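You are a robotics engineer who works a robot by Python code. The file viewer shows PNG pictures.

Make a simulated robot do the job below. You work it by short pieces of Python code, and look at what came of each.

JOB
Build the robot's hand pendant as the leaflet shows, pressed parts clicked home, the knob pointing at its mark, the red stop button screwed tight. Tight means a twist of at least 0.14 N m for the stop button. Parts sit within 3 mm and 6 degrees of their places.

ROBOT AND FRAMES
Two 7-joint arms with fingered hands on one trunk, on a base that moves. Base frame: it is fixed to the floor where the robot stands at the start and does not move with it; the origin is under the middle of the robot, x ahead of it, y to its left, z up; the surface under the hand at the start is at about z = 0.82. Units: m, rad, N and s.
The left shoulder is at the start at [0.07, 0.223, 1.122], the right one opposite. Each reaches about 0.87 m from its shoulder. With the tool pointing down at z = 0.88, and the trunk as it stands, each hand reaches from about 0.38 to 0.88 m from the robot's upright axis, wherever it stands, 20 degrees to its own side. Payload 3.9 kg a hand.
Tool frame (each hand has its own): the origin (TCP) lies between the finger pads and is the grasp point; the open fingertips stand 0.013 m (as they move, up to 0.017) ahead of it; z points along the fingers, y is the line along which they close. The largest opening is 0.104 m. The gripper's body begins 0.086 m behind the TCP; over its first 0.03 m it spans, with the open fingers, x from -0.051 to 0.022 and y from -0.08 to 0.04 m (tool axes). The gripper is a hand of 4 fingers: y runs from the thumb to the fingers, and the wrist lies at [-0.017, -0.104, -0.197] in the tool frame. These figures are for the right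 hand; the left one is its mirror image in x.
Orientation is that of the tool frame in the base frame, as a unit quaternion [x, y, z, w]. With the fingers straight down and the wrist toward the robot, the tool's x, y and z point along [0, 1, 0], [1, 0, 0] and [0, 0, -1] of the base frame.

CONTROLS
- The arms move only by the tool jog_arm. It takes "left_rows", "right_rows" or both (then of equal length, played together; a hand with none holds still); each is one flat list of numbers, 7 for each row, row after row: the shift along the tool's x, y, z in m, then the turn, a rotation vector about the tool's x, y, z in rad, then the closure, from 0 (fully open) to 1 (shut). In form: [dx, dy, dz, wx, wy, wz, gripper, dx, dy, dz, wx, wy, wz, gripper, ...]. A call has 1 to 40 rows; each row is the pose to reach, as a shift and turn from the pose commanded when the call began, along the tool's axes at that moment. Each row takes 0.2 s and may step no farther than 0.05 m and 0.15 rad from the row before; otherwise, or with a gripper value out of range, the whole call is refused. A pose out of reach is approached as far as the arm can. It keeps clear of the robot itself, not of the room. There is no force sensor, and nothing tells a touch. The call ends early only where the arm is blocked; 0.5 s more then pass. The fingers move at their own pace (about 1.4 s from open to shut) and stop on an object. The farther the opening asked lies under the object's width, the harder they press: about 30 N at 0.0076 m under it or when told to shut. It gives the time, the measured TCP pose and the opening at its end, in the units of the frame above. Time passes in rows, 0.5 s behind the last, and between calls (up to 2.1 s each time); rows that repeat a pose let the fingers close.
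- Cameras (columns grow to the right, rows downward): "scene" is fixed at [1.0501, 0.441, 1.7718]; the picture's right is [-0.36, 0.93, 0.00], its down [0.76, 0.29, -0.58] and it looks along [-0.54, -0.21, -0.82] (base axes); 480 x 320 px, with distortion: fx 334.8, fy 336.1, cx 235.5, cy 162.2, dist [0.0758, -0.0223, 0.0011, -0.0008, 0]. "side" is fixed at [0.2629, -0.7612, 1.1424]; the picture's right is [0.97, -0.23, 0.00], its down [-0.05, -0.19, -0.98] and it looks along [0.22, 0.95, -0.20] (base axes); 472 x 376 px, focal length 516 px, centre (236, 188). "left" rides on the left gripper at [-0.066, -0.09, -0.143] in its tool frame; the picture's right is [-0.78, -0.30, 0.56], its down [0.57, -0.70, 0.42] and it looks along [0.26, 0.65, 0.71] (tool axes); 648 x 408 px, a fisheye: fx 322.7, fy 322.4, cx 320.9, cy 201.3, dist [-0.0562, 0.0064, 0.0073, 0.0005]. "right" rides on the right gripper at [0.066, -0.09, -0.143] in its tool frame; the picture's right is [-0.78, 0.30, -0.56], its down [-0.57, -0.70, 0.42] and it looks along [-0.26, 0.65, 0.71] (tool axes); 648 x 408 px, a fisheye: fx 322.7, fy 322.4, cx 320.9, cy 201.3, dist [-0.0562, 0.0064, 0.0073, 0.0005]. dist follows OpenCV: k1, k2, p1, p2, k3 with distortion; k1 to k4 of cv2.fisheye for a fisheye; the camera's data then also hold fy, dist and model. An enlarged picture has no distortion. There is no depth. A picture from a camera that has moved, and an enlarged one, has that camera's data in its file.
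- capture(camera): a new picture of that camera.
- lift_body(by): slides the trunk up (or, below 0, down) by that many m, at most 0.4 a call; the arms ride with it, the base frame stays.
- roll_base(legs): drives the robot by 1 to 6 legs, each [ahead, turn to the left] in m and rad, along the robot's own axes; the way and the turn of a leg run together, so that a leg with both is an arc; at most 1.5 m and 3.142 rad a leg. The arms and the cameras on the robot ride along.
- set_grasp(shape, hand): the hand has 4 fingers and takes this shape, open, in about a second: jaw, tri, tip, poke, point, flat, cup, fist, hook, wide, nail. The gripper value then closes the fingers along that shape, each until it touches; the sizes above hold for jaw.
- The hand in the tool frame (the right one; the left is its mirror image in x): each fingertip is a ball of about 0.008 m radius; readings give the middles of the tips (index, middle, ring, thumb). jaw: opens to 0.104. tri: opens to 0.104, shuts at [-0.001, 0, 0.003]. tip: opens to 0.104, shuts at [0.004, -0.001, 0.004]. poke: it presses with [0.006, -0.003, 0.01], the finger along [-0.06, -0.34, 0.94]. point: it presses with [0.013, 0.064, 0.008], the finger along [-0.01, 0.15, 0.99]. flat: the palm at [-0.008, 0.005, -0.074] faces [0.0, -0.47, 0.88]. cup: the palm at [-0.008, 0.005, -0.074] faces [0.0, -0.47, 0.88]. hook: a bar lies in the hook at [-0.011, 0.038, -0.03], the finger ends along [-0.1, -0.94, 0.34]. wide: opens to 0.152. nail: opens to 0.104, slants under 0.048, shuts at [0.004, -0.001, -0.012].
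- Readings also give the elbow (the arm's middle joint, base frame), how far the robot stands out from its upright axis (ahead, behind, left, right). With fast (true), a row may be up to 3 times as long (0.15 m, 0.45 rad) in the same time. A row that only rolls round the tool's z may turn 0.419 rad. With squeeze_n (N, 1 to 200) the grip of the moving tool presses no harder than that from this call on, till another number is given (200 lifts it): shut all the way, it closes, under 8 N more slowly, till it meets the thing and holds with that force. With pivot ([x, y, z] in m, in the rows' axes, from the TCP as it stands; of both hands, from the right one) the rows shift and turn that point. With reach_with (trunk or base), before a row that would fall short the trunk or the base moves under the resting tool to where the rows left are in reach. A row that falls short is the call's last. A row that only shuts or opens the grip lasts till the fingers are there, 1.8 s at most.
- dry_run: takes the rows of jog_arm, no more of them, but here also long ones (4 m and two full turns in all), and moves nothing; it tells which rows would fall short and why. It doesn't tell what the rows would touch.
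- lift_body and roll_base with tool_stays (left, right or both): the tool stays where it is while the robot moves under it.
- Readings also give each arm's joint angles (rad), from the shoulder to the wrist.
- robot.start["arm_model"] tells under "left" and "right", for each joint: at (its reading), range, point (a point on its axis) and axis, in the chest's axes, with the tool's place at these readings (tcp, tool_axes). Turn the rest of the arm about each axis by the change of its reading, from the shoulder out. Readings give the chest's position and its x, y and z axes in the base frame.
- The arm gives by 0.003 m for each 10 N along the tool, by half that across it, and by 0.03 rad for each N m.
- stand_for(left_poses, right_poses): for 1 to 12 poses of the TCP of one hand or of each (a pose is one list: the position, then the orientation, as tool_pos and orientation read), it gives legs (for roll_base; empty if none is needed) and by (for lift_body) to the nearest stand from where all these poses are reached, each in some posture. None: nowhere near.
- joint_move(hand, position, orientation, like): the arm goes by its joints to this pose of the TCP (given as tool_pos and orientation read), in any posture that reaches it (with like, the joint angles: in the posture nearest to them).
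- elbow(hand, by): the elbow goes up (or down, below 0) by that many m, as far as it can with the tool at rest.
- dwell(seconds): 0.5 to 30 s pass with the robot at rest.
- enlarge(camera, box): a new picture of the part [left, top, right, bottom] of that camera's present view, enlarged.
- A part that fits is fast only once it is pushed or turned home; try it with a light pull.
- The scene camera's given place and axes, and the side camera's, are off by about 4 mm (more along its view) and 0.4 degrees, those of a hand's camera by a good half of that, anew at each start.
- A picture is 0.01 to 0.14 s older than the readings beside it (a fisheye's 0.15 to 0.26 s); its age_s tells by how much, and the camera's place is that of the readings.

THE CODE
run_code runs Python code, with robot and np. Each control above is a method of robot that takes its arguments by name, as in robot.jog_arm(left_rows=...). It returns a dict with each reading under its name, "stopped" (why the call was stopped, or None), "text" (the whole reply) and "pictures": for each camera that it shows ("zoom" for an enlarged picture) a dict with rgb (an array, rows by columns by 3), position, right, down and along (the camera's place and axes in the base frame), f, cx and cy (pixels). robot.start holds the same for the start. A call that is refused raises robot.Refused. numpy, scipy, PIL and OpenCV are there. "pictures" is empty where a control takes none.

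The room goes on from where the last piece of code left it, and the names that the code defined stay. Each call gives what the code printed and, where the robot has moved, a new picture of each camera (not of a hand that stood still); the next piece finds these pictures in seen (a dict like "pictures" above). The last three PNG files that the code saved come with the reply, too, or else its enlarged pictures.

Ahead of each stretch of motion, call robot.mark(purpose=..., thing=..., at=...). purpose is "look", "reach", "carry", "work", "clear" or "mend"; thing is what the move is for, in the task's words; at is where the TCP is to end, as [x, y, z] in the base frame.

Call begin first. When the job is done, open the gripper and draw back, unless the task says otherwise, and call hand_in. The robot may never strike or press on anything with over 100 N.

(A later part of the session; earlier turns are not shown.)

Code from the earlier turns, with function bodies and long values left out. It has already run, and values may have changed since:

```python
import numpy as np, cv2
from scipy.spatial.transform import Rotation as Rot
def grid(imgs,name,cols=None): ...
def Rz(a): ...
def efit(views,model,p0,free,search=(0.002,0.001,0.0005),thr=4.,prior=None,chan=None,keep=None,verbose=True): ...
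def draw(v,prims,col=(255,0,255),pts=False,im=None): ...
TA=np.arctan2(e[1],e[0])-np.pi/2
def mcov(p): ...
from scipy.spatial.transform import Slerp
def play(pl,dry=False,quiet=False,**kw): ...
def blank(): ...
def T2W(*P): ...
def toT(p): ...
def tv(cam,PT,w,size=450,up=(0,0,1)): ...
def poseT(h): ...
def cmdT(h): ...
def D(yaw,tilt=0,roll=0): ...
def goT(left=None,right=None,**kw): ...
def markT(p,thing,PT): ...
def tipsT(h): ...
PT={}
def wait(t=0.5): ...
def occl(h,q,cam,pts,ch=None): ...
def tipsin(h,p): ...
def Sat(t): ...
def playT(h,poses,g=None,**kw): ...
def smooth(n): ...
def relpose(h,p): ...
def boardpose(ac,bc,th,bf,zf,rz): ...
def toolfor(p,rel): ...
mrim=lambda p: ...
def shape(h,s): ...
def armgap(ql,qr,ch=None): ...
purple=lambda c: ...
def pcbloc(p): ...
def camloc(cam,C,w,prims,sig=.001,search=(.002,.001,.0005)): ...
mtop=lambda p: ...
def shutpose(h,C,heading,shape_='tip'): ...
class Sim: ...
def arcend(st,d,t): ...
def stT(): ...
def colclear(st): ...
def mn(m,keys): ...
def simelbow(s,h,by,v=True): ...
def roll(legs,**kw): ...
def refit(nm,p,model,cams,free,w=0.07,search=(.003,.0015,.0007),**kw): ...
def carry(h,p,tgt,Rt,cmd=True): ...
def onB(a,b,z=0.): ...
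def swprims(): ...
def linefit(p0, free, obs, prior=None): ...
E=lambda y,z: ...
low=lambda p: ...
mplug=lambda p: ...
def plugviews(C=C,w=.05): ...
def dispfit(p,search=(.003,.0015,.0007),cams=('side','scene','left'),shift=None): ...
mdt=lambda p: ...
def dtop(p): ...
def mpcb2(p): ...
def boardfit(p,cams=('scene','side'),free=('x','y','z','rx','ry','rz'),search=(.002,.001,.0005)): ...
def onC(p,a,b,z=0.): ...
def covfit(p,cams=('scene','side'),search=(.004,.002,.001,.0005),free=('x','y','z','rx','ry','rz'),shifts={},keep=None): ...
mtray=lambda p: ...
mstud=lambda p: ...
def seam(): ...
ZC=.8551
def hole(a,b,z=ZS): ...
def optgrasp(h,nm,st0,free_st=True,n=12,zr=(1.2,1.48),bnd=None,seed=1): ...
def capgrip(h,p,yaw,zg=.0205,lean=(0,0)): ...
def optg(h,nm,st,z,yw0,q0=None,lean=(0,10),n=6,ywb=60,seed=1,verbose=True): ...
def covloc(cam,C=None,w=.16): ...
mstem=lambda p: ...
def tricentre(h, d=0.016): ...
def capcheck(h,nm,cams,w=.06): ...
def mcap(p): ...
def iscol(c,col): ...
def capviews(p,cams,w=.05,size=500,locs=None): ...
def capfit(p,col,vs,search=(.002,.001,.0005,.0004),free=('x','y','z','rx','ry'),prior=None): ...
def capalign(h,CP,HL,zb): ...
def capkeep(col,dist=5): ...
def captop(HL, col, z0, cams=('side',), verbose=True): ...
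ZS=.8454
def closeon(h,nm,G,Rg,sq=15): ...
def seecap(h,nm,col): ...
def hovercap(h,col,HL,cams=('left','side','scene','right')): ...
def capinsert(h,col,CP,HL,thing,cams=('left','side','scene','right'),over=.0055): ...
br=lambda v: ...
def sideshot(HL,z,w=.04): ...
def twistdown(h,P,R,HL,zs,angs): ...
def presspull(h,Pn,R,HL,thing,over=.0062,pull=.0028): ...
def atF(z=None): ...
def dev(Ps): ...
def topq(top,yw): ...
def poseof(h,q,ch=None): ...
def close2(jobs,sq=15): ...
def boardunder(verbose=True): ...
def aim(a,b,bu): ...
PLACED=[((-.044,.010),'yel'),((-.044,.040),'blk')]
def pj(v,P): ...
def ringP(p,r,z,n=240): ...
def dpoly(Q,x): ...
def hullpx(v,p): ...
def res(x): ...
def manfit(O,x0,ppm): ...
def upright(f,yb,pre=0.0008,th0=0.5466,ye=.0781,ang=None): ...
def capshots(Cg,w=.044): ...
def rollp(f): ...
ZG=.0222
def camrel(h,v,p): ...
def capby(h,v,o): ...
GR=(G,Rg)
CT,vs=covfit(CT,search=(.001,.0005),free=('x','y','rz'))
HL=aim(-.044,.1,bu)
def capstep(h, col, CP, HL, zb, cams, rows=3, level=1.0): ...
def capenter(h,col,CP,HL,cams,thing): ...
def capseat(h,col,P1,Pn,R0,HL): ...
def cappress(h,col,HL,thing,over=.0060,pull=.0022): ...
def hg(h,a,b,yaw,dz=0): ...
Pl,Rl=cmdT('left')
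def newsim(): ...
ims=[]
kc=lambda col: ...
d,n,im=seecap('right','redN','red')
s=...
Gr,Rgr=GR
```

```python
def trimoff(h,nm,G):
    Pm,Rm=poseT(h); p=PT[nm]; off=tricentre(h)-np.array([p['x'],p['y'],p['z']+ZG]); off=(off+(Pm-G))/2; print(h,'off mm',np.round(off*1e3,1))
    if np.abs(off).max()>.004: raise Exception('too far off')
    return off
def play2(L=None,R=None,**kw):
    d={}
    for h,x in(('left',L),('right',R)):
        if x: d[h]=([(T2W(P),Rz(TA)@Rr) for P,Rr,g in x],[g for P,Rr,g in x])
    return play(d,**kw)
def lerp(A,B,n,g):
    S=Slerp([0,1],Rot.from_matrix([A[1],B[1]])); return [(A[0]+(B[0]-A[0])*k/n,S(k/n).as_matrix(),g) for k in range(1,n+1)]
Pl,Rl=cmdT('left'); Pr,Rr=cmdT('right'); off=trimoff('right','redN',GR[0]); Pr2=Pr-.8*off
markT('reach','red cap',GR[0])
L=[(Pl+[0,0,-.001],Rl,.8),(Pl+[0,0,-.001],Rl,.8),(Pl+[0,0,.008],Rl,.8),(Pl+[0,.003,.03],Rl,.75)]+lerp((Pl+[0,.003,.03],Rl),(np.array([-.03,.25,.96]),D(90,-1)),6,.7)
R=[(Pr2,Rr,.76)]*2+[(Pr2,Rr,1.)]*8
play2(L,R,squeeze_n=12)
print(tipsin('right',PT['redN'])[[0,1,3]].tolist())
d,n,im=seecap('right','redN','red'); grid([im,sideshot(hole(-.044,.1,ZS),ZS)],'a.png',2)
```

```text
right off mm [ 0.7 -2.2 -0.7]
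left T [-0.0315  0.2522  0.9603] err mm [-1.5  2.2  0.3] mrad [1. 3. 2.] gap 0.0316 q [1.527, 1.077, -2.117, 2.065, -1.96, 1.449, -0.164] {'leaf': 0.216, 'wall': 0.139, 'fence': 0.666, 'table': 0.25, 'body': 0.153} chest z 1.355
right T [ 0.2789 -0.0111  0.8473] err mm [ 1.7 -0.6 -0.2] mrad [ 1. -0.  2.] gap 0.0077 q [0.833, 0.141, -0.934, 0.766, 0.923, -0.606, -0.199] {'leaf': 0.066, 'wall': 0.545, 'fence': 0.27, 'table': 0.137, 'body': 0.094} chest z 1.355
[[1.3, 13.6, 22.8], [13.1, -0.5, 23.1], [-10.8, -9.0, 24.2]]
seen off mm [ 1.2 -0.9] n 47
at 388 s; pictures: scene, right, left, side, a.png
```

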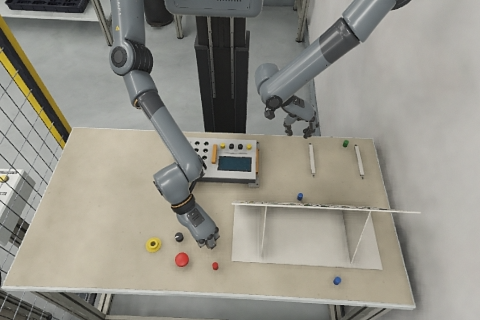

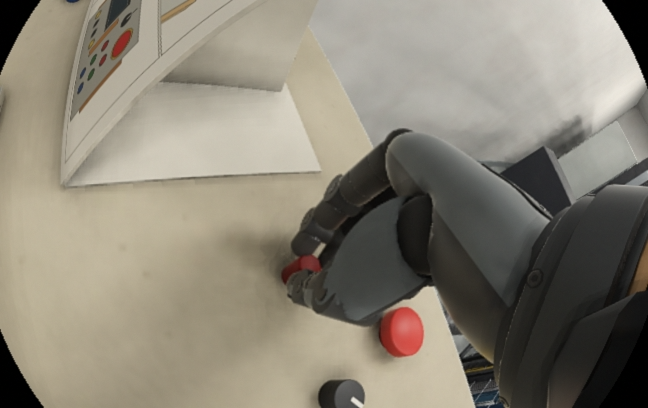

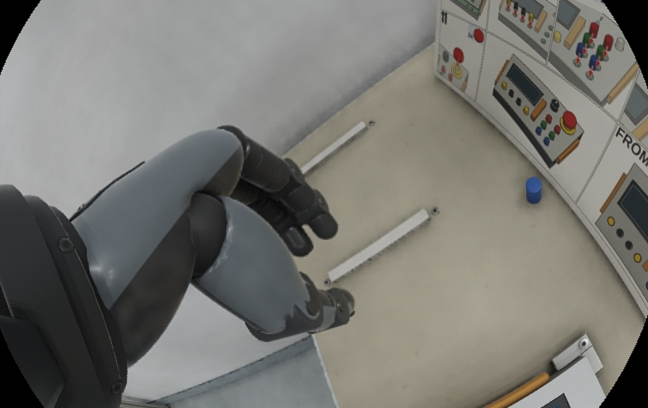

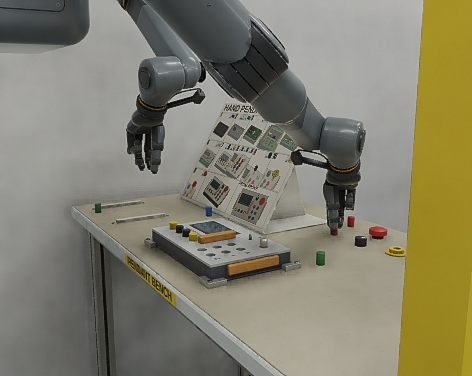

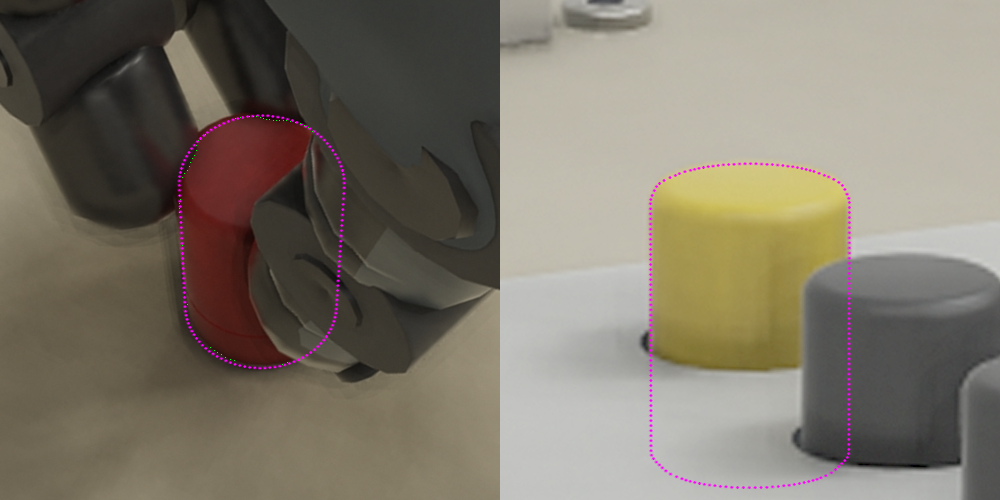

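```python
Pr,Rr=cmdT('right')
GL=capgrip('left',PT['grnL'],95,zg=ZG); G,Rg=GL
Hh=lambda dz: hg('right',.004,-.048,15,ZC-ZS+dz)
markT('carry','red cap',Hh(.005)[0])
goT(right=[(Pr+[0,0,.012],Rr,1.,.008),(Pr+[-.01,-.004,.04],Rr,1.,.018),(Pr+[-.07,-.02,.08],D(38,-1),1.,.035),(Hh(.045)[0]+[.02,0,0],Hh(0)[1],1.,.035),(Hh(.02)[0],Hh(0)[1],1.,.018),(*Hh(.005),1.,.007)],
    left=[(G+[.01,-.03,.07],Rg,.7,.03),(G+[0,0,.03],Rg,.7,.018),(G+[0,0,.006],Rg,.7,.009),(G,Rg,.7,.004)],squeeze_n=11)
wait()
CT,vs=covfit(CT,search=(.001,.0005),free=('x','y','rz'))
bu=boardunder(); HL=aim(.004,-.048,bu)
d,n,im=seecap('left','grnL','grn'); grid([im],'b.png')
CP=hovercap('right','red',HL,('right','side','scene'))
```

```text
left T [-0.0938  0.441   0.8459] err mm [ 2.1  0.6 -0.8] mrad [-5. -1. -4.] gap 0.0316 q [1.129, 1.379, -2.169, 1.847, -2.339, 1.096, -0.283] {'leaf': 0.215, 'wall': 0.061, 'fence': 0.717, 'table': 0.136, 'body': 0.237} chest z 1.3534
right T [ 0.0014 -0.0472  0.885 ] err mm [-0.1 -0.4 -0.8] mrad [-2. -0.  1.] gap 0.0072 q [-0.056, 0.475, -1.014, 1.991, -0.311, -1.101, 0.902] {'leaf': 0.156, 'wall': 0.569, 'fence': 0.171, 'table': 0.148, 'body': 0.066} chest z 1.3534
{'x': -0.0003, 'y': 0.001, 'rz': -0.0043} ['scene n=769 med=0.19', 'scene n=901 med=0.12', 'side n=822 med=0.16', 'side n=901 med=0.15']
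board vs cover mm [0.11 0.11] mrad -0.5 [[0.1, 0.1], [0.1, 0.1], [0.1, 0.1], [0.2, 0.1], [0.1, 0.1], [0.2, 0.1]]
stem off hole mm [0.09 0.1 ]
seen off mm [-1.1 -1.6] n 117
{'x': -0.001, 'y': -0.0005, 'z': 0.001} ['right n=937 med=0.10']
shift [ 0.99  0.48 -1.03] tool [0.21 1.06 1.05]
{'x': 0.0032, 'y': -0.0476, 'z': 0.8595, 'rx': -0.0127, 'ry': -0.0011} ['right n=42 med=0.24', 'side n=100 med=0.11', 'scene n=6 med=0.05']
to hole mm [-0.4 -0.6  4.4] TCP over bottom 25.8
at 393 s; pictures: scene, right, left, side, b.png, a.png
```

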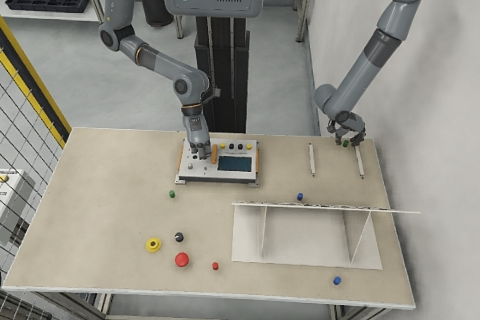

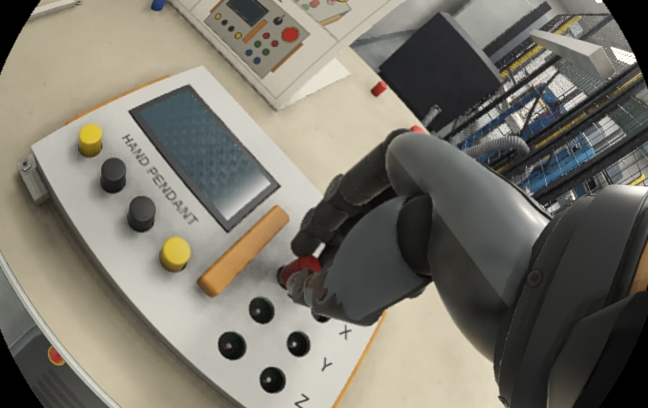

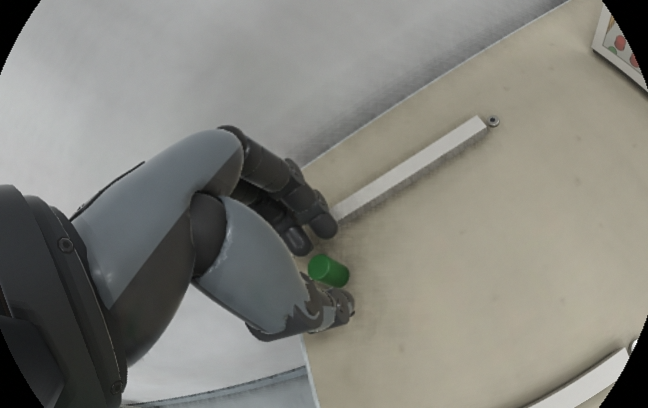

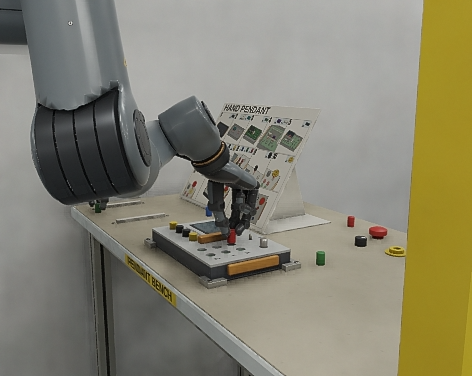

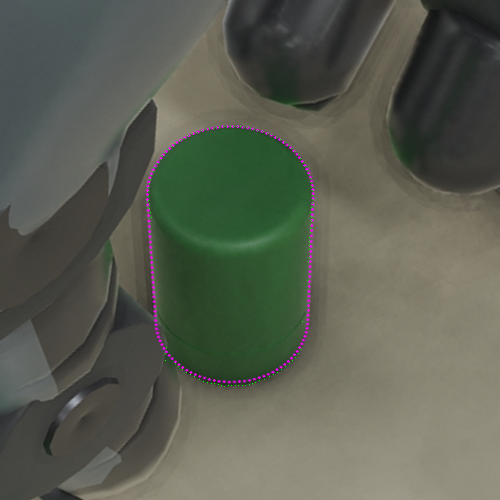

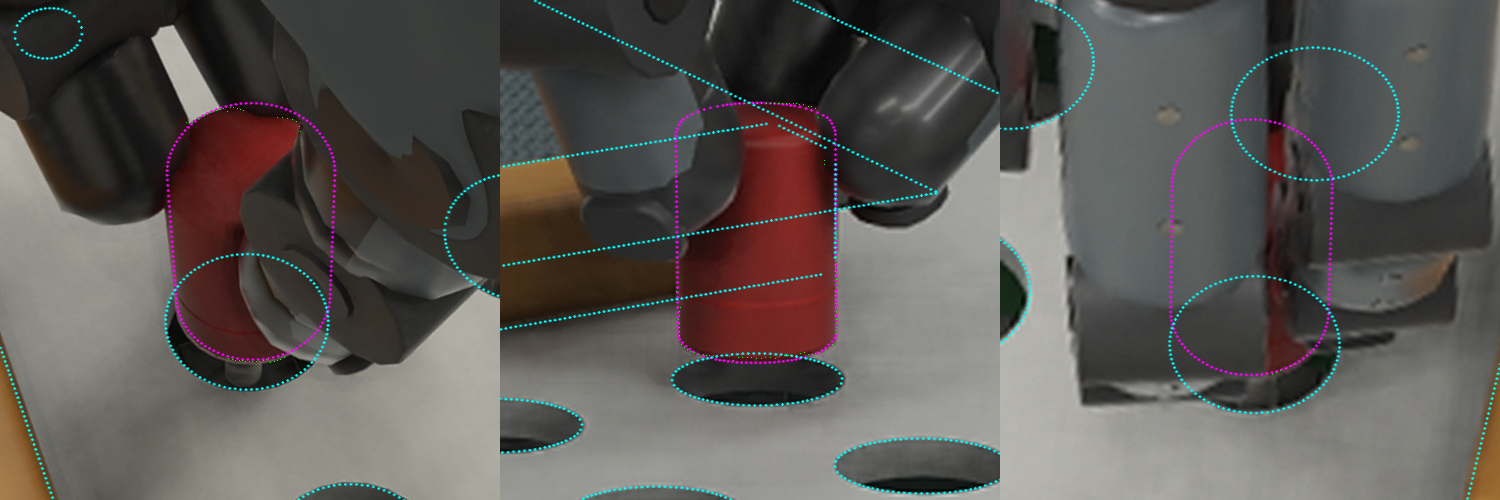

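```python
C2,P1,Pn,R0,e=capenter('right','red',CP,HL,('side','scene'),'red cap')
if C2['z']<ZC-.0006 and e[2]<1.6:
    q,im=capseat('right','red',P1,Pn,R0,HL); grid([im,sideshot(HL,ZS)],'b.png',2)
print(Pn)
```

```text
{'x': 0.0106, 'y': -0.0364, 'z': 0.8495, 'rx': -0.0137, 'ry': 0.0015} ['side n=46 med=0.02']
to hole mm [ 7.  10.5 -5.6] err [ 1.6 -1.1 -1.1]
right T [ 0.0022 -0.046   0.872 ] err mm [0.3 0.2 1.8] mrad [ 4. -3. -4.] gap 0.0063 q [-0.068, 0.459, -1.009, 1.944, -0.328, -1.058, 0.915] {'leaf': 0.15, 'wall': 0.569, 'fence': 0.176, 'table': 0.132, 'body': 0.073} chest z 1.3523
tips [13.  12.7 13.9]
top above cover 14.23 mm, a off 0.00
[ 0.0019 -0.0461  0.8717]
at 395 s; pictures: scene, right, side, a.png, b.png
```

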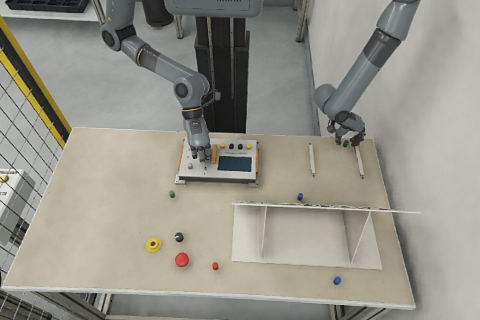

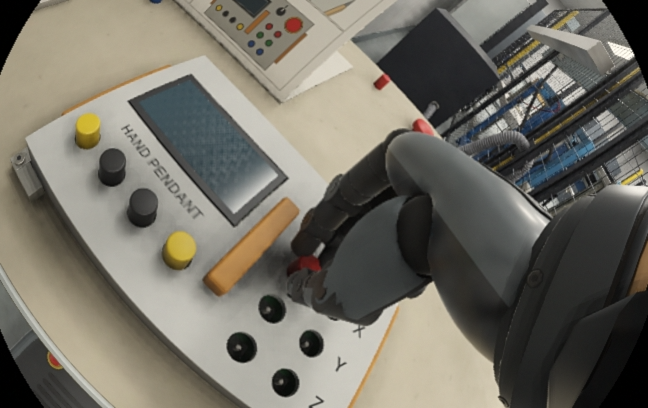

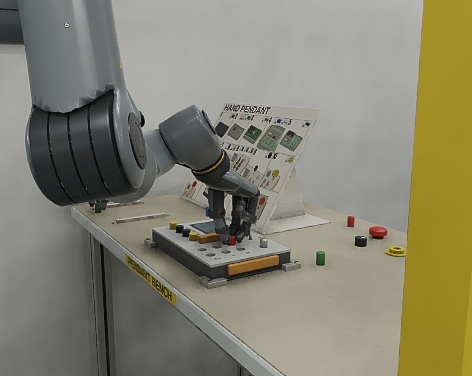

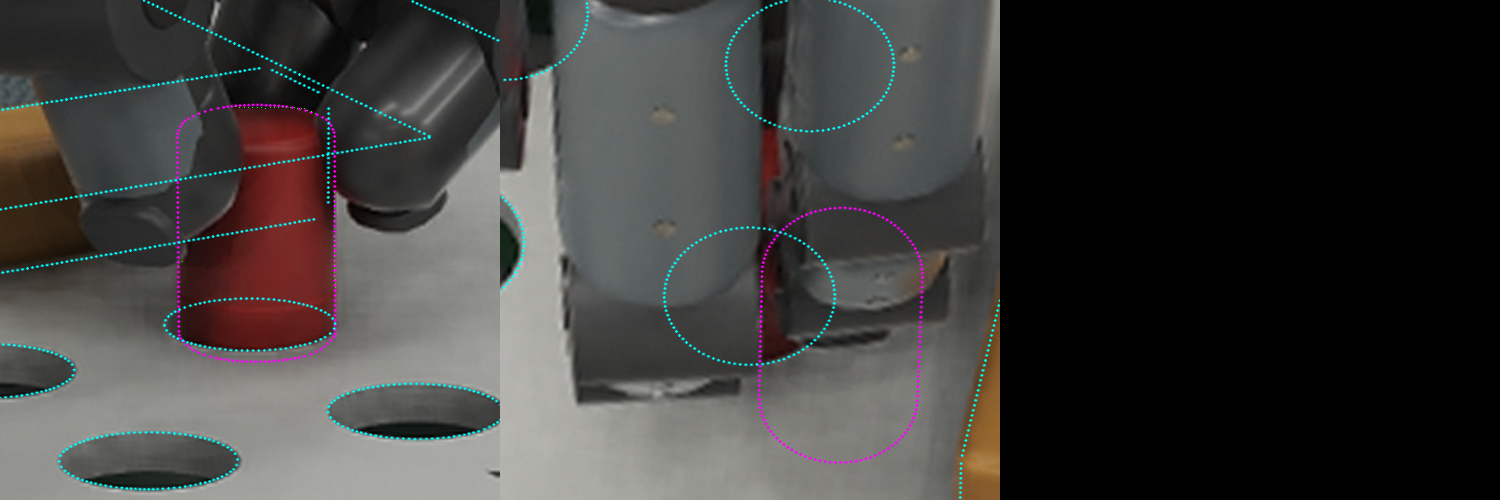

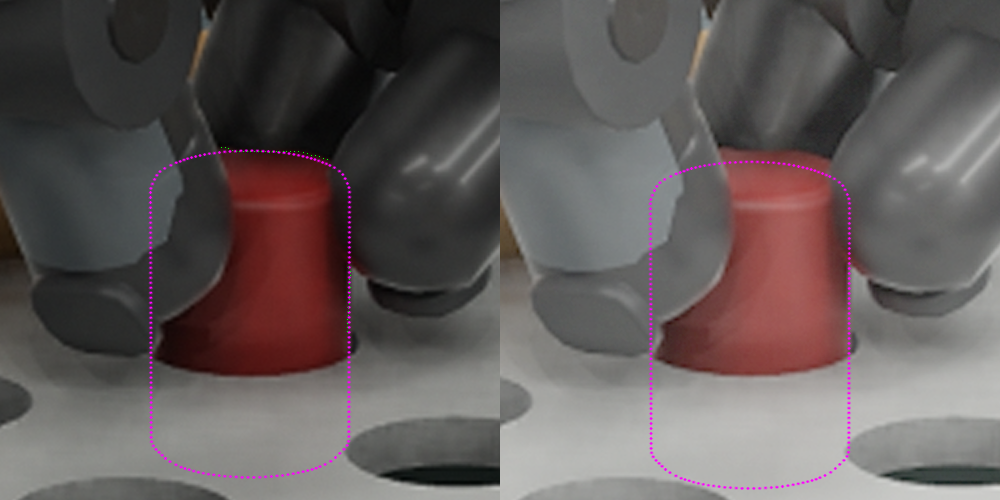

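```python
def capenter(h,col,CP,HL,thing):
    P0,R0=cmdT(h); P1=P0+[HL['x']-CP['x'],HL['y']-CP['y'],0]; dz=ZC-.0018-CP['z']; Pn=P1+[0,0,ZS-CP['z']]
    markT('work',thing,Pn)
    playT(h,[(P1+[0,0,dz*f],R0) for f in(.3,.65,1.)],g=[1.]*3,quiet=True)
    v=tv('side',(HL['x'],HL['y'],ZC+.010),.044,500)
    C2=efit([v],mcap,dict(HL,z=ZC-.001,rx=0,ry=0),['x','z','ry'],search=(.002,.001,.0004),keep=capkeep(col),thr=2.5,prior=dict(x=.002,ry=.05))
    grid([draw(v,mcov(CT),(0,255,255),im=draw(v,mcap(C2),pts=True))],'a.png')
    e=(poseT(h)[0]-cmdT(h)[0])*1e3; print('to hole mm',np.round([(C2['x']-HL['x'])*1e3,(C2['z']-ZC)*1e3],1),'err',np.round(e,1))
    return C2,P1,Pn,R0,e
grid(cappress('right','red',HL,'red cap'),'a.png',2)
```

```text
right T [ 0.0023 -0.0464  0.8695] err mm [ 0.4 -0.3  4. ] mrad [ 2. -5. -4.] gap 0.0063 q [-0.066, 0.457, -1.007, 1.936, -0.332, -1.051, 0.916] {'leaf': 0.149, 'wall': 0.569, 'fence': 0.177, 'table': 0.131, 'body': 0.074} chest z 1.3524
top above cover 13.31 mm, a off 0.25
tips [10.5 10.7 11.4]
right T [ 0.0025 -0.0467  0.871 ] err mm [ 0.6 -0.6 -0.7] mrad [ 2. -2. -2.] gap 0.0064 q [-0.056, 0.471, -1.018, 1.946, -0.323, -1.061, 0.927] {'leaf': 0.149, 'wall': 0.568, 'fence': 0.173, 'table': 0.132, 'body': 0.074} chest z 1.3521
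top above cover 13.37 mm, a off 0.24
hand rose 1.5 mm tips [12.  11.8 12.9]
at 397 s; pictures: scene, side, a.png
```

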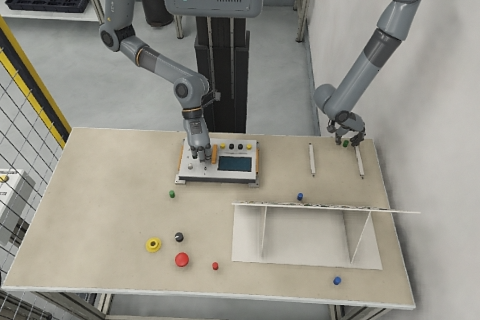

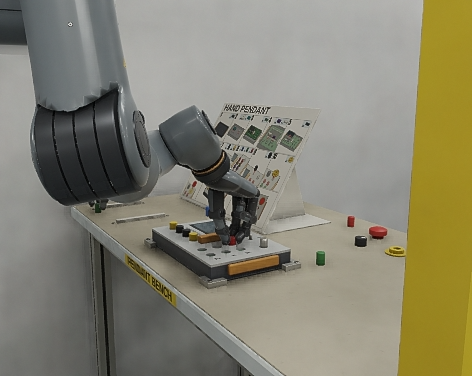

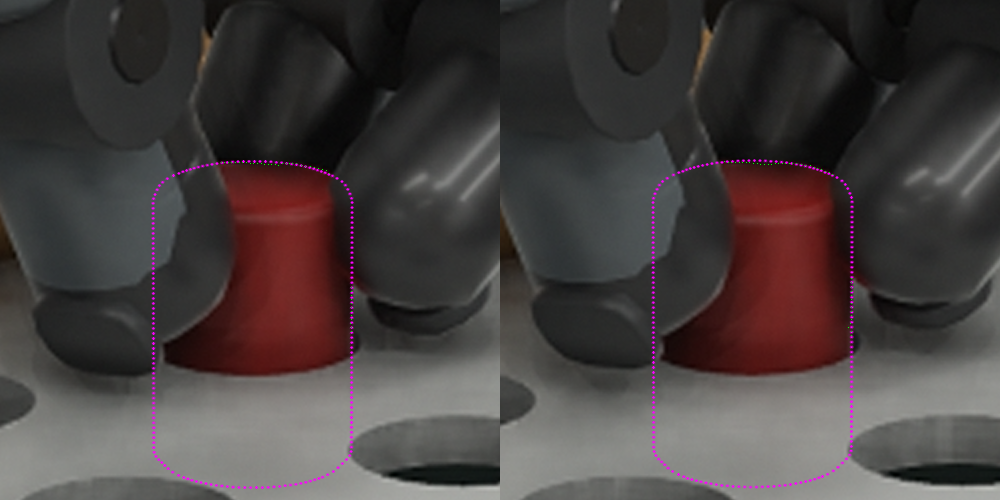

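```python
PLACED.append(((.004,-.048),'red'))
ims=[]
PT['grnR']=refit('grnR',dict(PT['grnR'],rx=0,ry=0,z=.8212),mcap,('scene','side'),['x','y'],keep=kc('grn'),thr=2.5)
grid(ims,'a.png',3)
Pr,Rr=cmdT('right'); Pl,Rl=cmdT('left')
pts=[onC(CT,-.026,-.048)+[0,0,z] for z in(.001,.011)]
for yr in(35,55,75):
    s=Sim(); G,Rg=capgrip('right',PT['grnR'],yr,zg=ZG); print('yr',yr)
    s.jog('right',[(Pr+[0,0,.035],Rr),(G+[-.03,.01,.08],Rg),(G+[0,0,.03],Rg),(G,Rg)],True)
    for yl in(5,):
        r=s.jog('left',[(Pl+[0,0,.04],Rl),(np.array([-.05,.3,.95]),D(85,-1)),(np.array([-.02,.1,.95]),D(45,-1)),hg('left',-.026,-.048,yl,.05),hg('left',-.026,-.048,yl,0)],True)
        print('   ',{k:r[k] for k in('l.lim','l.body','l.wall','arms')},[occl(h,s.q[h],c,pts) for h in('right','left') for c in('side','scene')])
```

```text
grnR {'x': 0.1355, 'y': -0.1396} ['scene n=64 med=0.07', 'side n=97 med=0.06']
yr 35
jog right q=[0.27, 0.69, -0.89, 1.7, 0.43, -0.7, 0.34] elb=[-0.22 -0.41  1.13] {'l.wall': 0.061, 'r.fence': 0.069, 'r.body': 0.054}
jog left q=[1.4, 0.27, -1.98, 1.81, -2.56, 1.35, -0.81] elb=[-0.01  0.18  1.3 ] {'l.wall': 0.05, 'l.body': 0.069, 'arms': 0.052}
    {'l.lim': 0.31, 'l.body': 0.069, 'l.wall': 0.05, 'arms': 0.052} [[0.065, 0.061], [0.097, 0.094], [0.021, 0.017], [-0.006, -0.002]]
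yr 55
jog right q=[0.46, 0.81, -1.03, 1.67, 0.93, -0.6, -0.15] elb=[-0.18 -0.43  1.17] {'l.wall': 0.061, 'r.fence': 0.043, 'r.body': 0.054}
jog left q=[1.4, 0.27, -1.98, 1.81, -2.56, 1.35, -0.81] elb=[-0.01  0.18  1.3 ] {'l.wall': 0.05, 'l.body': 0.069}
    {'l.lim': 0.31, 'l.body': 0.069, 'l.wall': 0.05, 'arms': 0.092} [[0.11, 0.105], [0.114, 0.116], [0.021, 0.017], [-0.006, -0.002]]
yr 75
jog right q=[0.62, 0.82, -1.1, 1.56, 1.45, -0.69, -0.76] elb=[-0.14 -0.42  1.2 ] {'l.wall': 0.061, 'r.fence': 0.04, 'r.body': 0.054}
jog left q=[1.4, 0.27, -1.98, 1.81, -2.56, 1.35, -0.81] elb=[-0.01  0.18  1.3 ] {'l.wall': 0.05, 'l.body': 0.069}
    {'l.lim': 0.31, 'l.body': 0.069, 'l.wall': 0.05, 'arms': 0.102} [[0.149, 0.144], [0.105, 0.109], [0.021, 0.017], [-0.006, -0.002]]
at 397 s; pictures: a.png
```

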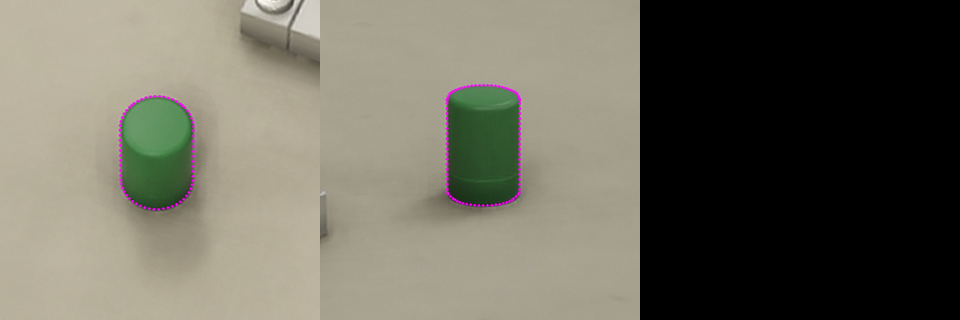

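```python
PT['grnL']['x']-=.0008; GL=capgrip('left',PT['grnL'],95,zg=ZG)
GR=capgrip('right',PT['grnR'],50,zg=ZG); G,Rg=GR
off=trimoff('left','grnL',GL[0]); Pl2=Pl-.85*off
markT('reach','green cap',GL[0])
R=[(Pr+[0,0,-.001],Rr,.83),(Pr+[0,0,-.001],Rr,.83),(Pr+[0,0,.008],Rr,.83),(Pr+[.003,0,.033],Rr,.8)]+lerp((Pr+[.003,0,.033],Rr),(G+[-.025,.01,.075],Rg),6,.7)
L=[(Pl2,Rl,.76)]*2+[(Pl2,Rl,1.)]*8
play2(L,R,squeeze_n=12)
print(tipsin('left',PT['grnL'])[[0,1,3]].tolist())
d,n,im=seecap('left','grnL','grn'); q,im2=captop(hole(.004,-.048,ZS),'red',ZS); grid([im,im2],'a.png',2)
```

```text
left off mm [ 2.8 -1.1 -0.2]
left T [-0.0981  0.4414  0.8465] err mm [ 0.2  0.1 -0.4] mrad [-5. -3. -4.] gap 0.0074 q [1.127, 1.384, -2.173, 1.852, -2.346, 1.096, -0.279] {'leaf': 0.217, 'wall': 0.059, 'fence': 0.718, 'table': 0.134, 'body': 0.236} chest z 1.3517
right T [ 0.1088 -0.1301  0.9204] err mm [ 0.3  0.  -1.5] mrad [-1.  0. -4.] gap 0.0292 q [0.365, 0.902, -0.922, 1.965, 0.742, -0.77, 0.129] {'leaf': 0.16, 'wall': 0.661, 'fence': 0.052, 'table': 0.206, 'body': 0.192} chest z 1.3517
[[6.7, 11.0, 21.0], [-11.7, 8.0, 21.4], [0.8, -14.3, 22.4]]
seen off mm [-1.6  0.1] n 57
top above cover 13.51 mm, a off 0.17
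at 400 s; pictures: scene, right, left, side, a.png
```

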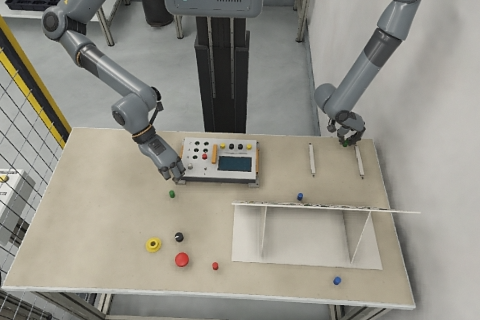

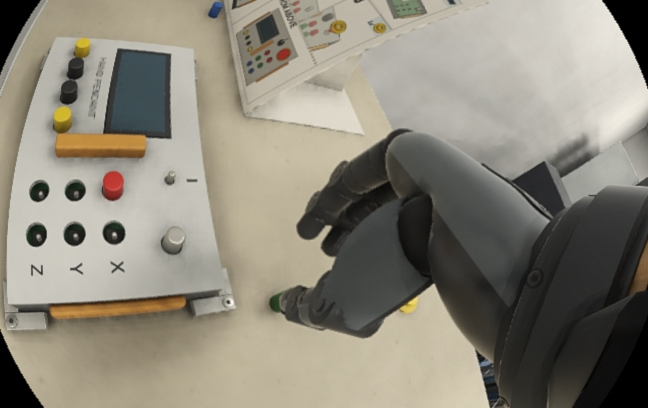

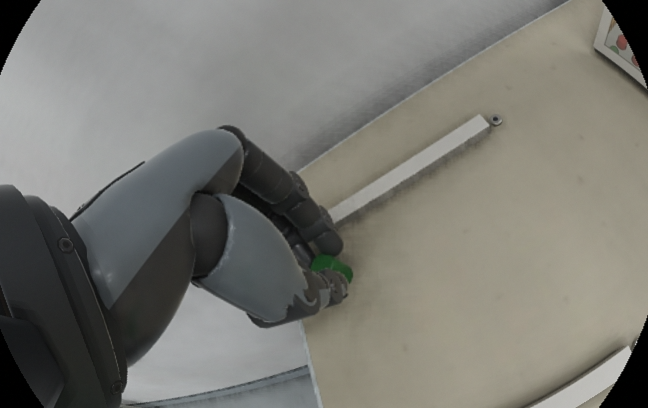

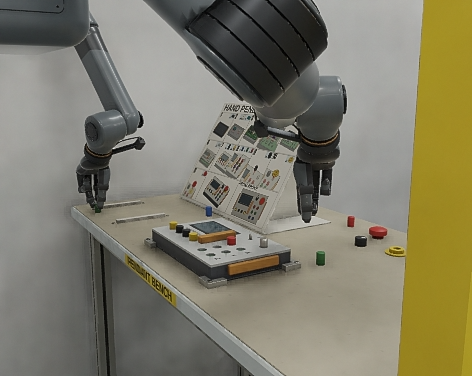

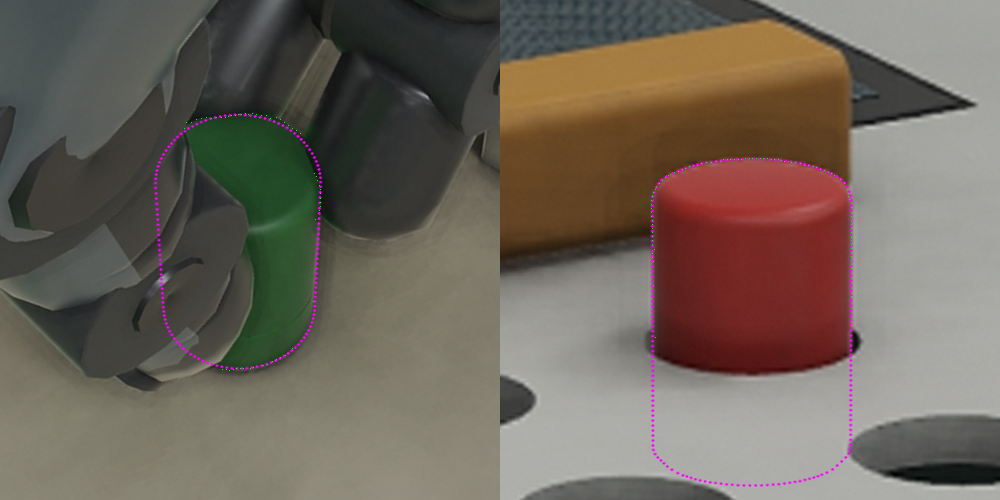

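```python
Pl,Rl=cmdT('left'); G,Rg=GR
Hh=lambda dz: hg('left',-.026,-.048,0,ZC-ZS+dz)
markT('carry','green cap',Hh(.005)[0])
goT(left=[(Pl+[0,0,.012],Rl,1.,.008),(Pl+[.004,-.01,.045],Rl,1.,.018),(np.array([-.05,.3,.95]),D(85,-1),1.,.04),(np.array([-.02,.1,.95]),D(45,-1),1.,.04),(Hh(.045)[0]+[0,.015,0],Hh(0)[1],1.,.03),(Hh(.02)[0],Hh(0)[1],1.,.016),(*Hh(.005),1.,.007)],
    right=[(G+[0,0,.03],Rg,.7,.018),(G+[0,0,.006],Rg,.7,.009),(G,Rg,.7,.004)],squeeze_n=11)
wait()
CT,vs=covfit(CT,search=(.001,.0005),free=('x','y','rz'))
bu=boardunder(); HL=aim(-.026,-.048,bu)
d,n,im=seecap('right','grnR','grn'); grid([im],'b.png')
CP=hovercap('left','grn',HL,('left','side','scene','right'))
```

```text
left T [-0.027  -0.0482  0.8854] err mm [ 1.2 -0.1 -0.4] mrad [-3.  1.  2.] gap 0.0076 q [1.456, 0.302, -1.993, 1.873, -2.566, 1.311, -0.841] {'leaf': 0.169, 'wall': 0.33, 'fence': 0.434, 'table': 0.172, 'body': 0.086} chest z 1.3528
right T [ 0.1324 -0.1404  0.8472] err mm [-1.1 -0.3  0.3] mrad [-0.  2. -4.] gap 0.0292 q [0.407, 0.785, -1.0, 1.677, 0.796, -0.614, -0.005] {'leaf': 0.149, 'wall': 0.671, 'fence': 0.079, 'table': 0.137, 'body': 0.184} chest z 1.3528
{'x': -0.0001, 'y': 0.0012, 'rz': -0.0022} ['scene n=831 med=0.19', 'scene n=899 med=0.13', 'side n=834 med=0.17', 'side n=895 med=0.16']
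board vs cover mm [0.25 0.25] mrad 0.0 [[0.3, 0.2], [0.3, 0.2], [0.2, 0.2], [0.2, 0.3], [0.3, 0.3], [0.3, 0.2], [0.2, 0.3]]
stem off hole mm [0.25 0.25]
seen off mm [-1.7 -0. ] n 93
{'x': -0.0004, 'y': -0.0007, 'z': 0.0011} ['left n=779 med=0.10']
shift [ 0.45  0.73 -1.12] tool [0.74 0.43 1.12]
{'x': -0.0007, 'y': -0.0006, 'z': 0.0002} ['right n=682 med=0.13']
shift [ 0.72  0.6  -0.22] tool [-0.16  0.92  0.24]
{'x': -0.0256, 'y': -0.0457, 'z': 0.8605, 'rx': -0.0124, 'ry': 0.0315} ['left n=58 med=0.10', 'side n=72 med=0.08', 'right n=66 med=0.13']
to hole mm [0.4 0.9 5.4] TCP over bottom 25.0
at 406 s; pictures: scene, right, left, side, b.png, a.png
```

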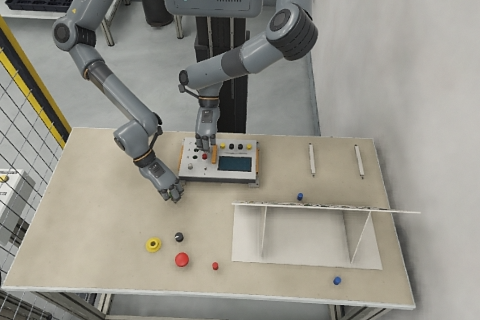

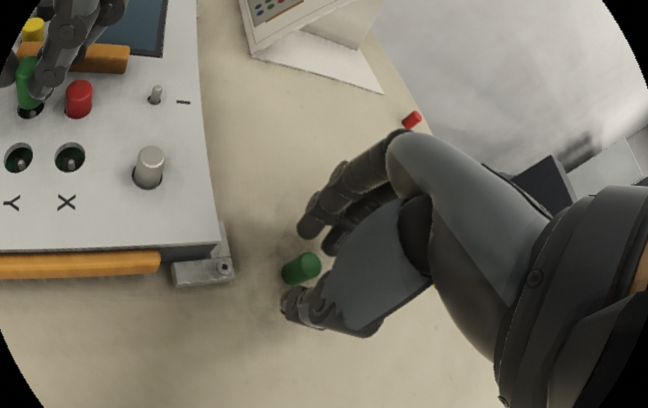

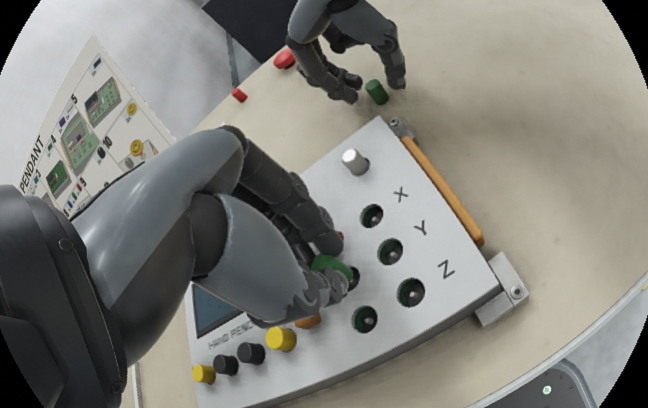

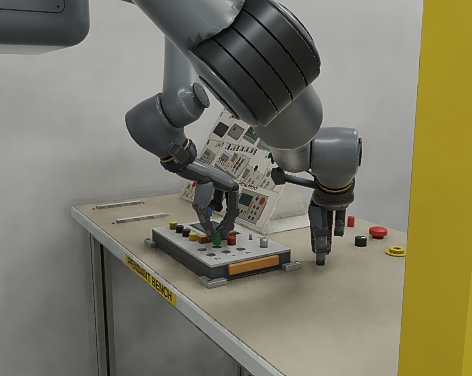

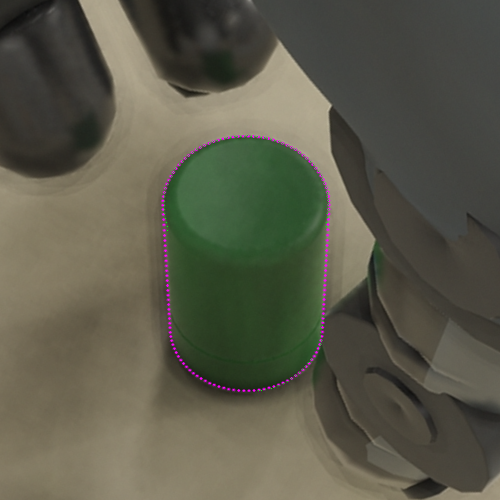

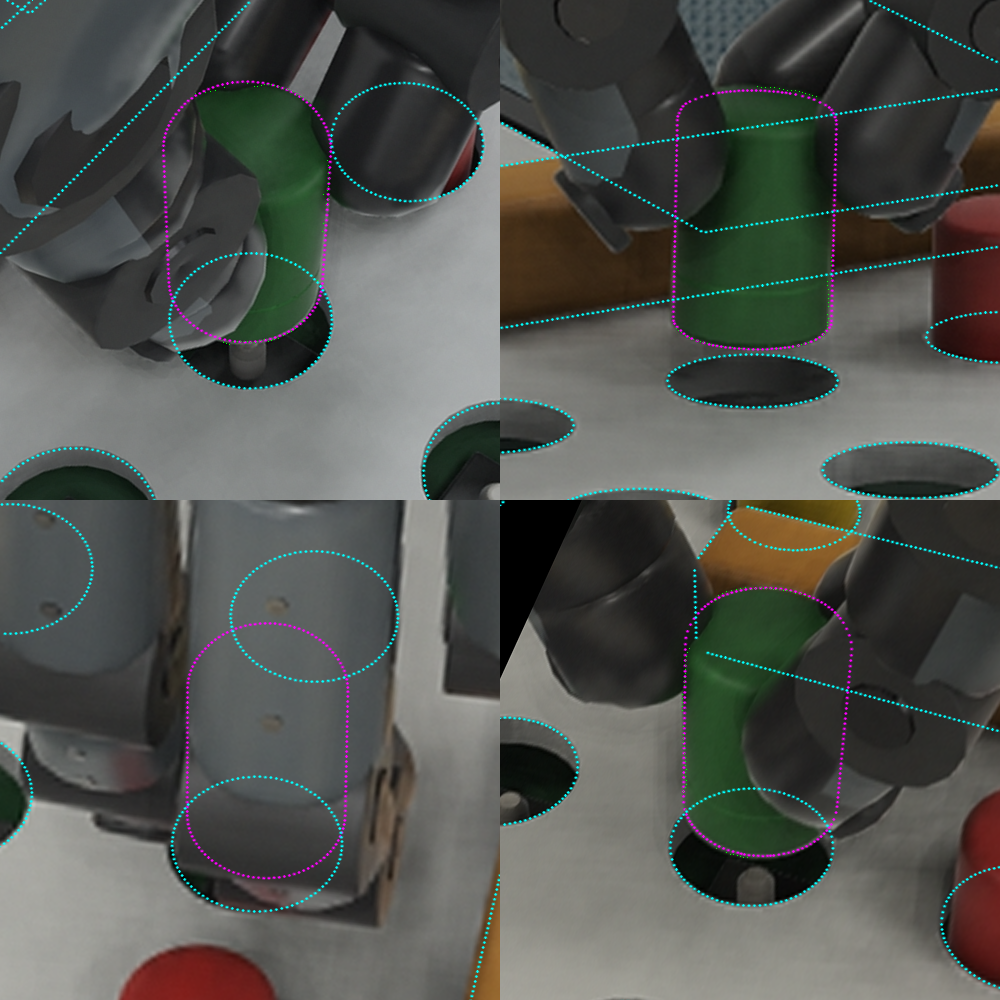

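```python
def capenter(h,col,CP,HL,thing,level=.6,k=1.25):
    P0,R0=cmdT(h); Cx=dict(CP,x=HL['x']+k*(CP['x']-HL['x']),y=HL['y']+k*(CP['y']-HL['y']),rx=CP['rx']*level,ry=CP['ry']*level)
    P1,R1=capalign(h,Cx,HL,CP['z']); dz=ZC-.0018-CP['z']; Pn=P1+[0,0,ZS-CP['z']]
    markT('work',thing,Pn)
    playT(h,[(P1+[0,0,dz*f],R1) for f in(.2,.47,.74,1.)],g=[1.]*4,quiet=True)
    v=tv('side',(HL['x'],HL['y'],ZC+.010),.044,500)
    C2=efit([v],mcap,dict(HL,z=ZC-.001,rx=0,ry=0),['x','z','ry'],search=(.002,.001,.0004),keep=capkeep(col),thr=2.5,prior=dict(x=.002,ry=.05))
    grid([draw(v,mcov(CT),(0,255,255),im=draw(v,mcap(C2),pts=True))],'a.png')
    e=(poseT(h)[0]-cmdT(h)[0])*1e3; print('to hole mm',np.round([(C2['x']-HL['x'])*1e3,(C2['z']-ZC)*1e3],1),'err',np.round(e,1))
    return C2,P1,Pn,R1,e
C2,P1,Pn,R0,e=capenter('left','grn',CP,HL,'green cap')
if C2['z']<ZC-.0008 and e[2]<1.6 and abs(C2['ry'])<.07:
    q,im=capseat('left','grn',P1,Pn,R0,HL); grid([im,sideshot(HL,ZS)],'b.png',2)
print(Pn)
```

```text
{'x': -0.0262, 'z': 0.8546, 'ry': -0.0004} ['side n=27 med=0.05']
to hole mm [-0.2 -0.5] err [ 1.1 -0.5  0.4]
[-0.0292 -0.0494  0.8706]
at 407 s; pictures: scene, left, side, a.png
```

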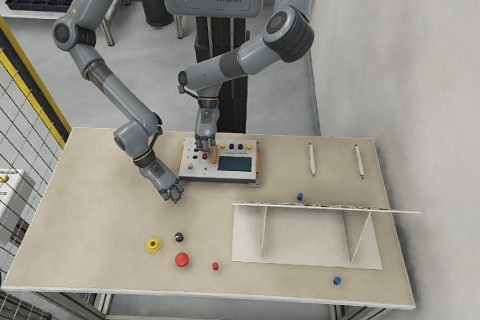

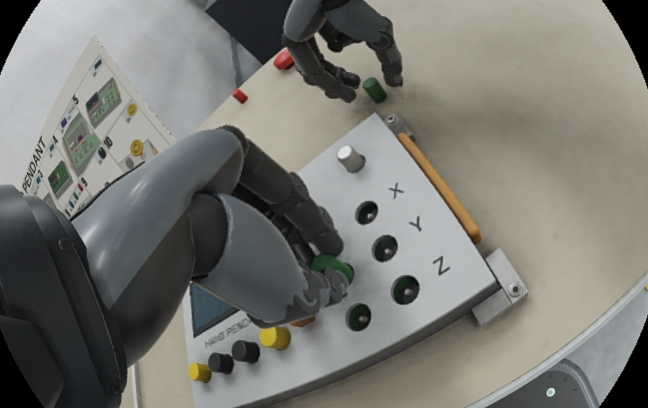

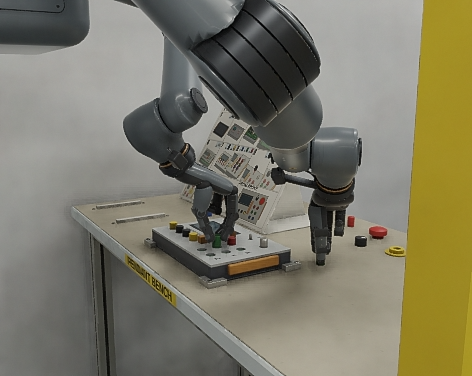

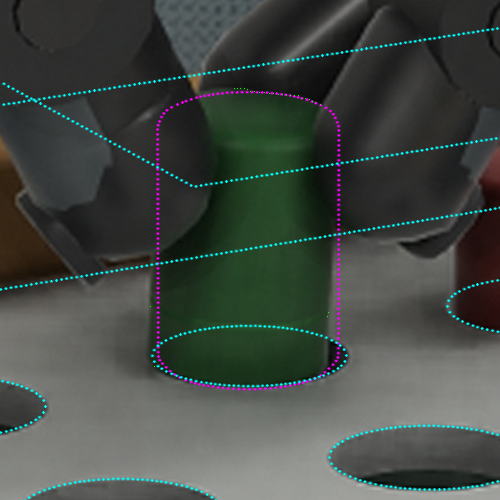

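```python
Cg=dict(HL,x=HL['x']-.0008,z=ZC-.0003,rx=0,ry=0.02,rz=0)
vs=capviews(Cg,('left','side','right'),w=.036,size=600); C2=efit(vs,mcap,Cg,['x','y','z','rx','ry'],search=(.0015,.0008,.0004),keep=capkeep('grn'),prior=dict(rx=.06,ry=.06),thr=2.5)
print(np.round([(C2['x']-HL['x'])*1e3,(C2['y']-HL['y'])*1e3,(C2['z']-ZC)*1e3],1))
grid([draw(v,mcov(CT),(0,255,255),im=draw(v,mcap(C2),im=br(v))) for v in vs],'a.png',3)
```

```text
{'x': -0.0011, 'y': -0.0015, 'z': -0.001} ['left n=806 med=0.08']
shift [1.07 1.53 0.96] tool [ 1.54  1.11 -0.92]
{'x': -0.001, 'y': -0.0006, 'z': 0.0002} ['right n=665 med=0.12']
shift [ 0.97  0.6  -0.23] tool [-0.35  1.08  0.25]
{'x': -0.0267, 'y': -0.0462, 'z': 0.8549, 'rx': -0.0204, 'ry': -0.0191} ['left n=75 med=0.08', 'side n=33 med=0.06', 'right n=31 med=0.10']
[-0.7  0.5 -0.2]
at 407 s; pictures: a.png
```

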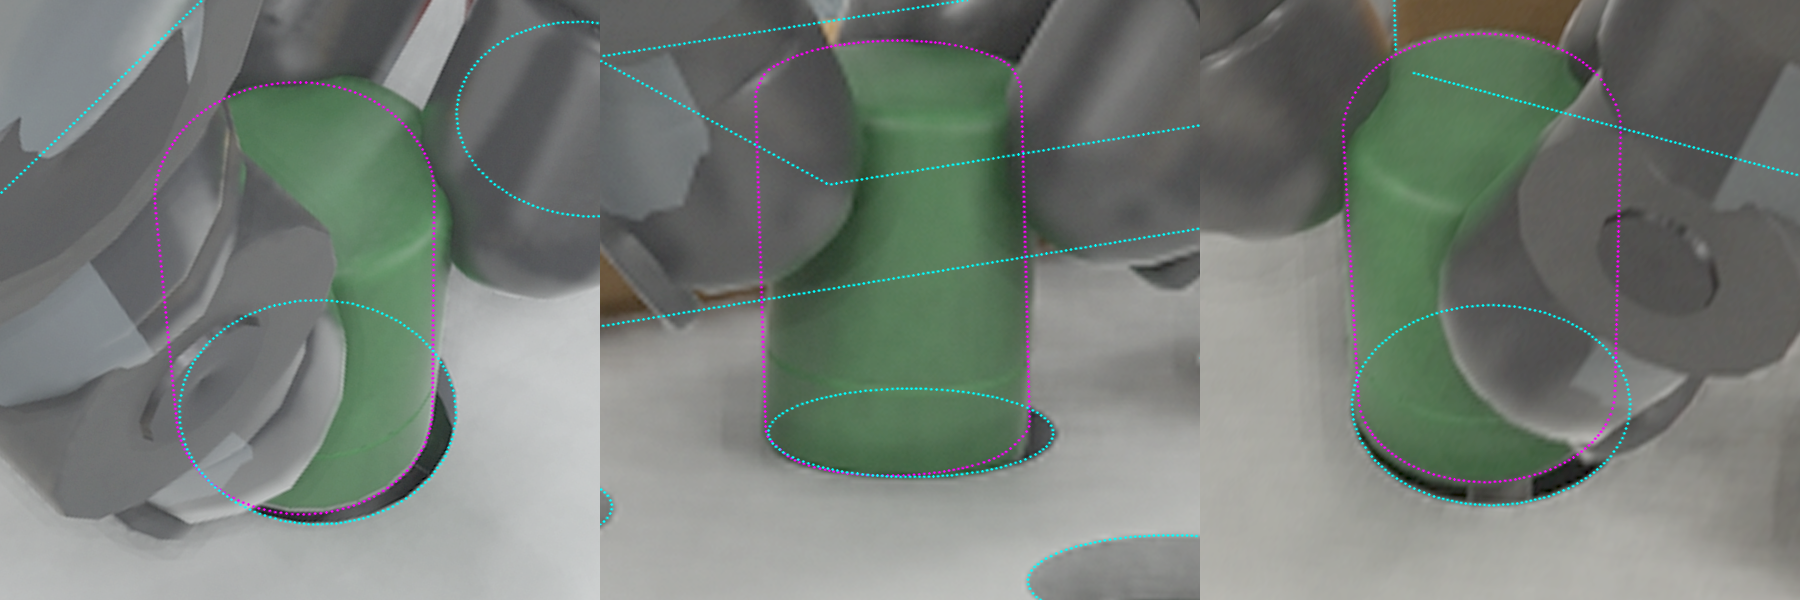

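```python
def entercheck(h,col,HL):
    v=tv('side',(HL['x'],HL['y'],ZC+.010),.044,500)
    C2=efit([v],mcap,dict(HL,z=ZC-.001,rx=0,ry=0),['x','z','ry'],search=(.002,.001,.0004),keep=capkeep(col),thr=2.5,prior=dict(x=.002,ry=.05))
    grid([draw(v,mcov(CT),(0,255,255),im=draw(v,mcap(C2),pts=True))],'a.png')
    e=(poseT(h)[0]-cmdT(h)[0])*1e3; print('to hole mm',np.round([(C2['x']-HL['x'])*1e3,(C2['z']-ZC)*1e3],1),'err',np.round(e,1)); return C2,e
P0,R0=cmdT('left'); d=np.array([.0010,-.0006,0]); P1=P1+d; Pn=Pn+d
playT('left',[(P0+d*.6+[0,0,.0012],R0),(P0+d+[0,0,.0008],R0),(P0+d+[0,0,-.0005],R0)],g=[1.]*3,quiet=True)
C2,e=entercheck('left','grn',HL)
if C2['z']<ZC-.0010 and e[2]<1.6 and abs(C2['ry'])<.07:
    q,im=capseat('left','grn',P1,Pn,R0,HL); grid([im,sideshot(HL,ZS)],'b.png',2)
```

```text
{'x': -0.0258, 'z': 0.853, 'ry': 0.0051} ['side n=31 med=0.05']
to hole mm [ 0.2 -2.1] err [ 0.6 -0.4 -0.1]
left T [-0.0261 -0.0499  0.8704] err mm [2.1 0.  1.3] mrad [ 2. -4. -5.] gap 0.0069 q [1.415, 0.265, -2.009, 1.824, -2.606, 1.325, -0.843] {'leaf': 0.166, 'wall': 0.331, 'fence': 0.43, 'table': 0.155, 'body': 0.093} chest z 1.3541
tips [11.8 11.6 12.8]
top above cover 14.04 mm, a off 0.22
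at 409 s; pictures: scene, left, side, a.png, b.png
```

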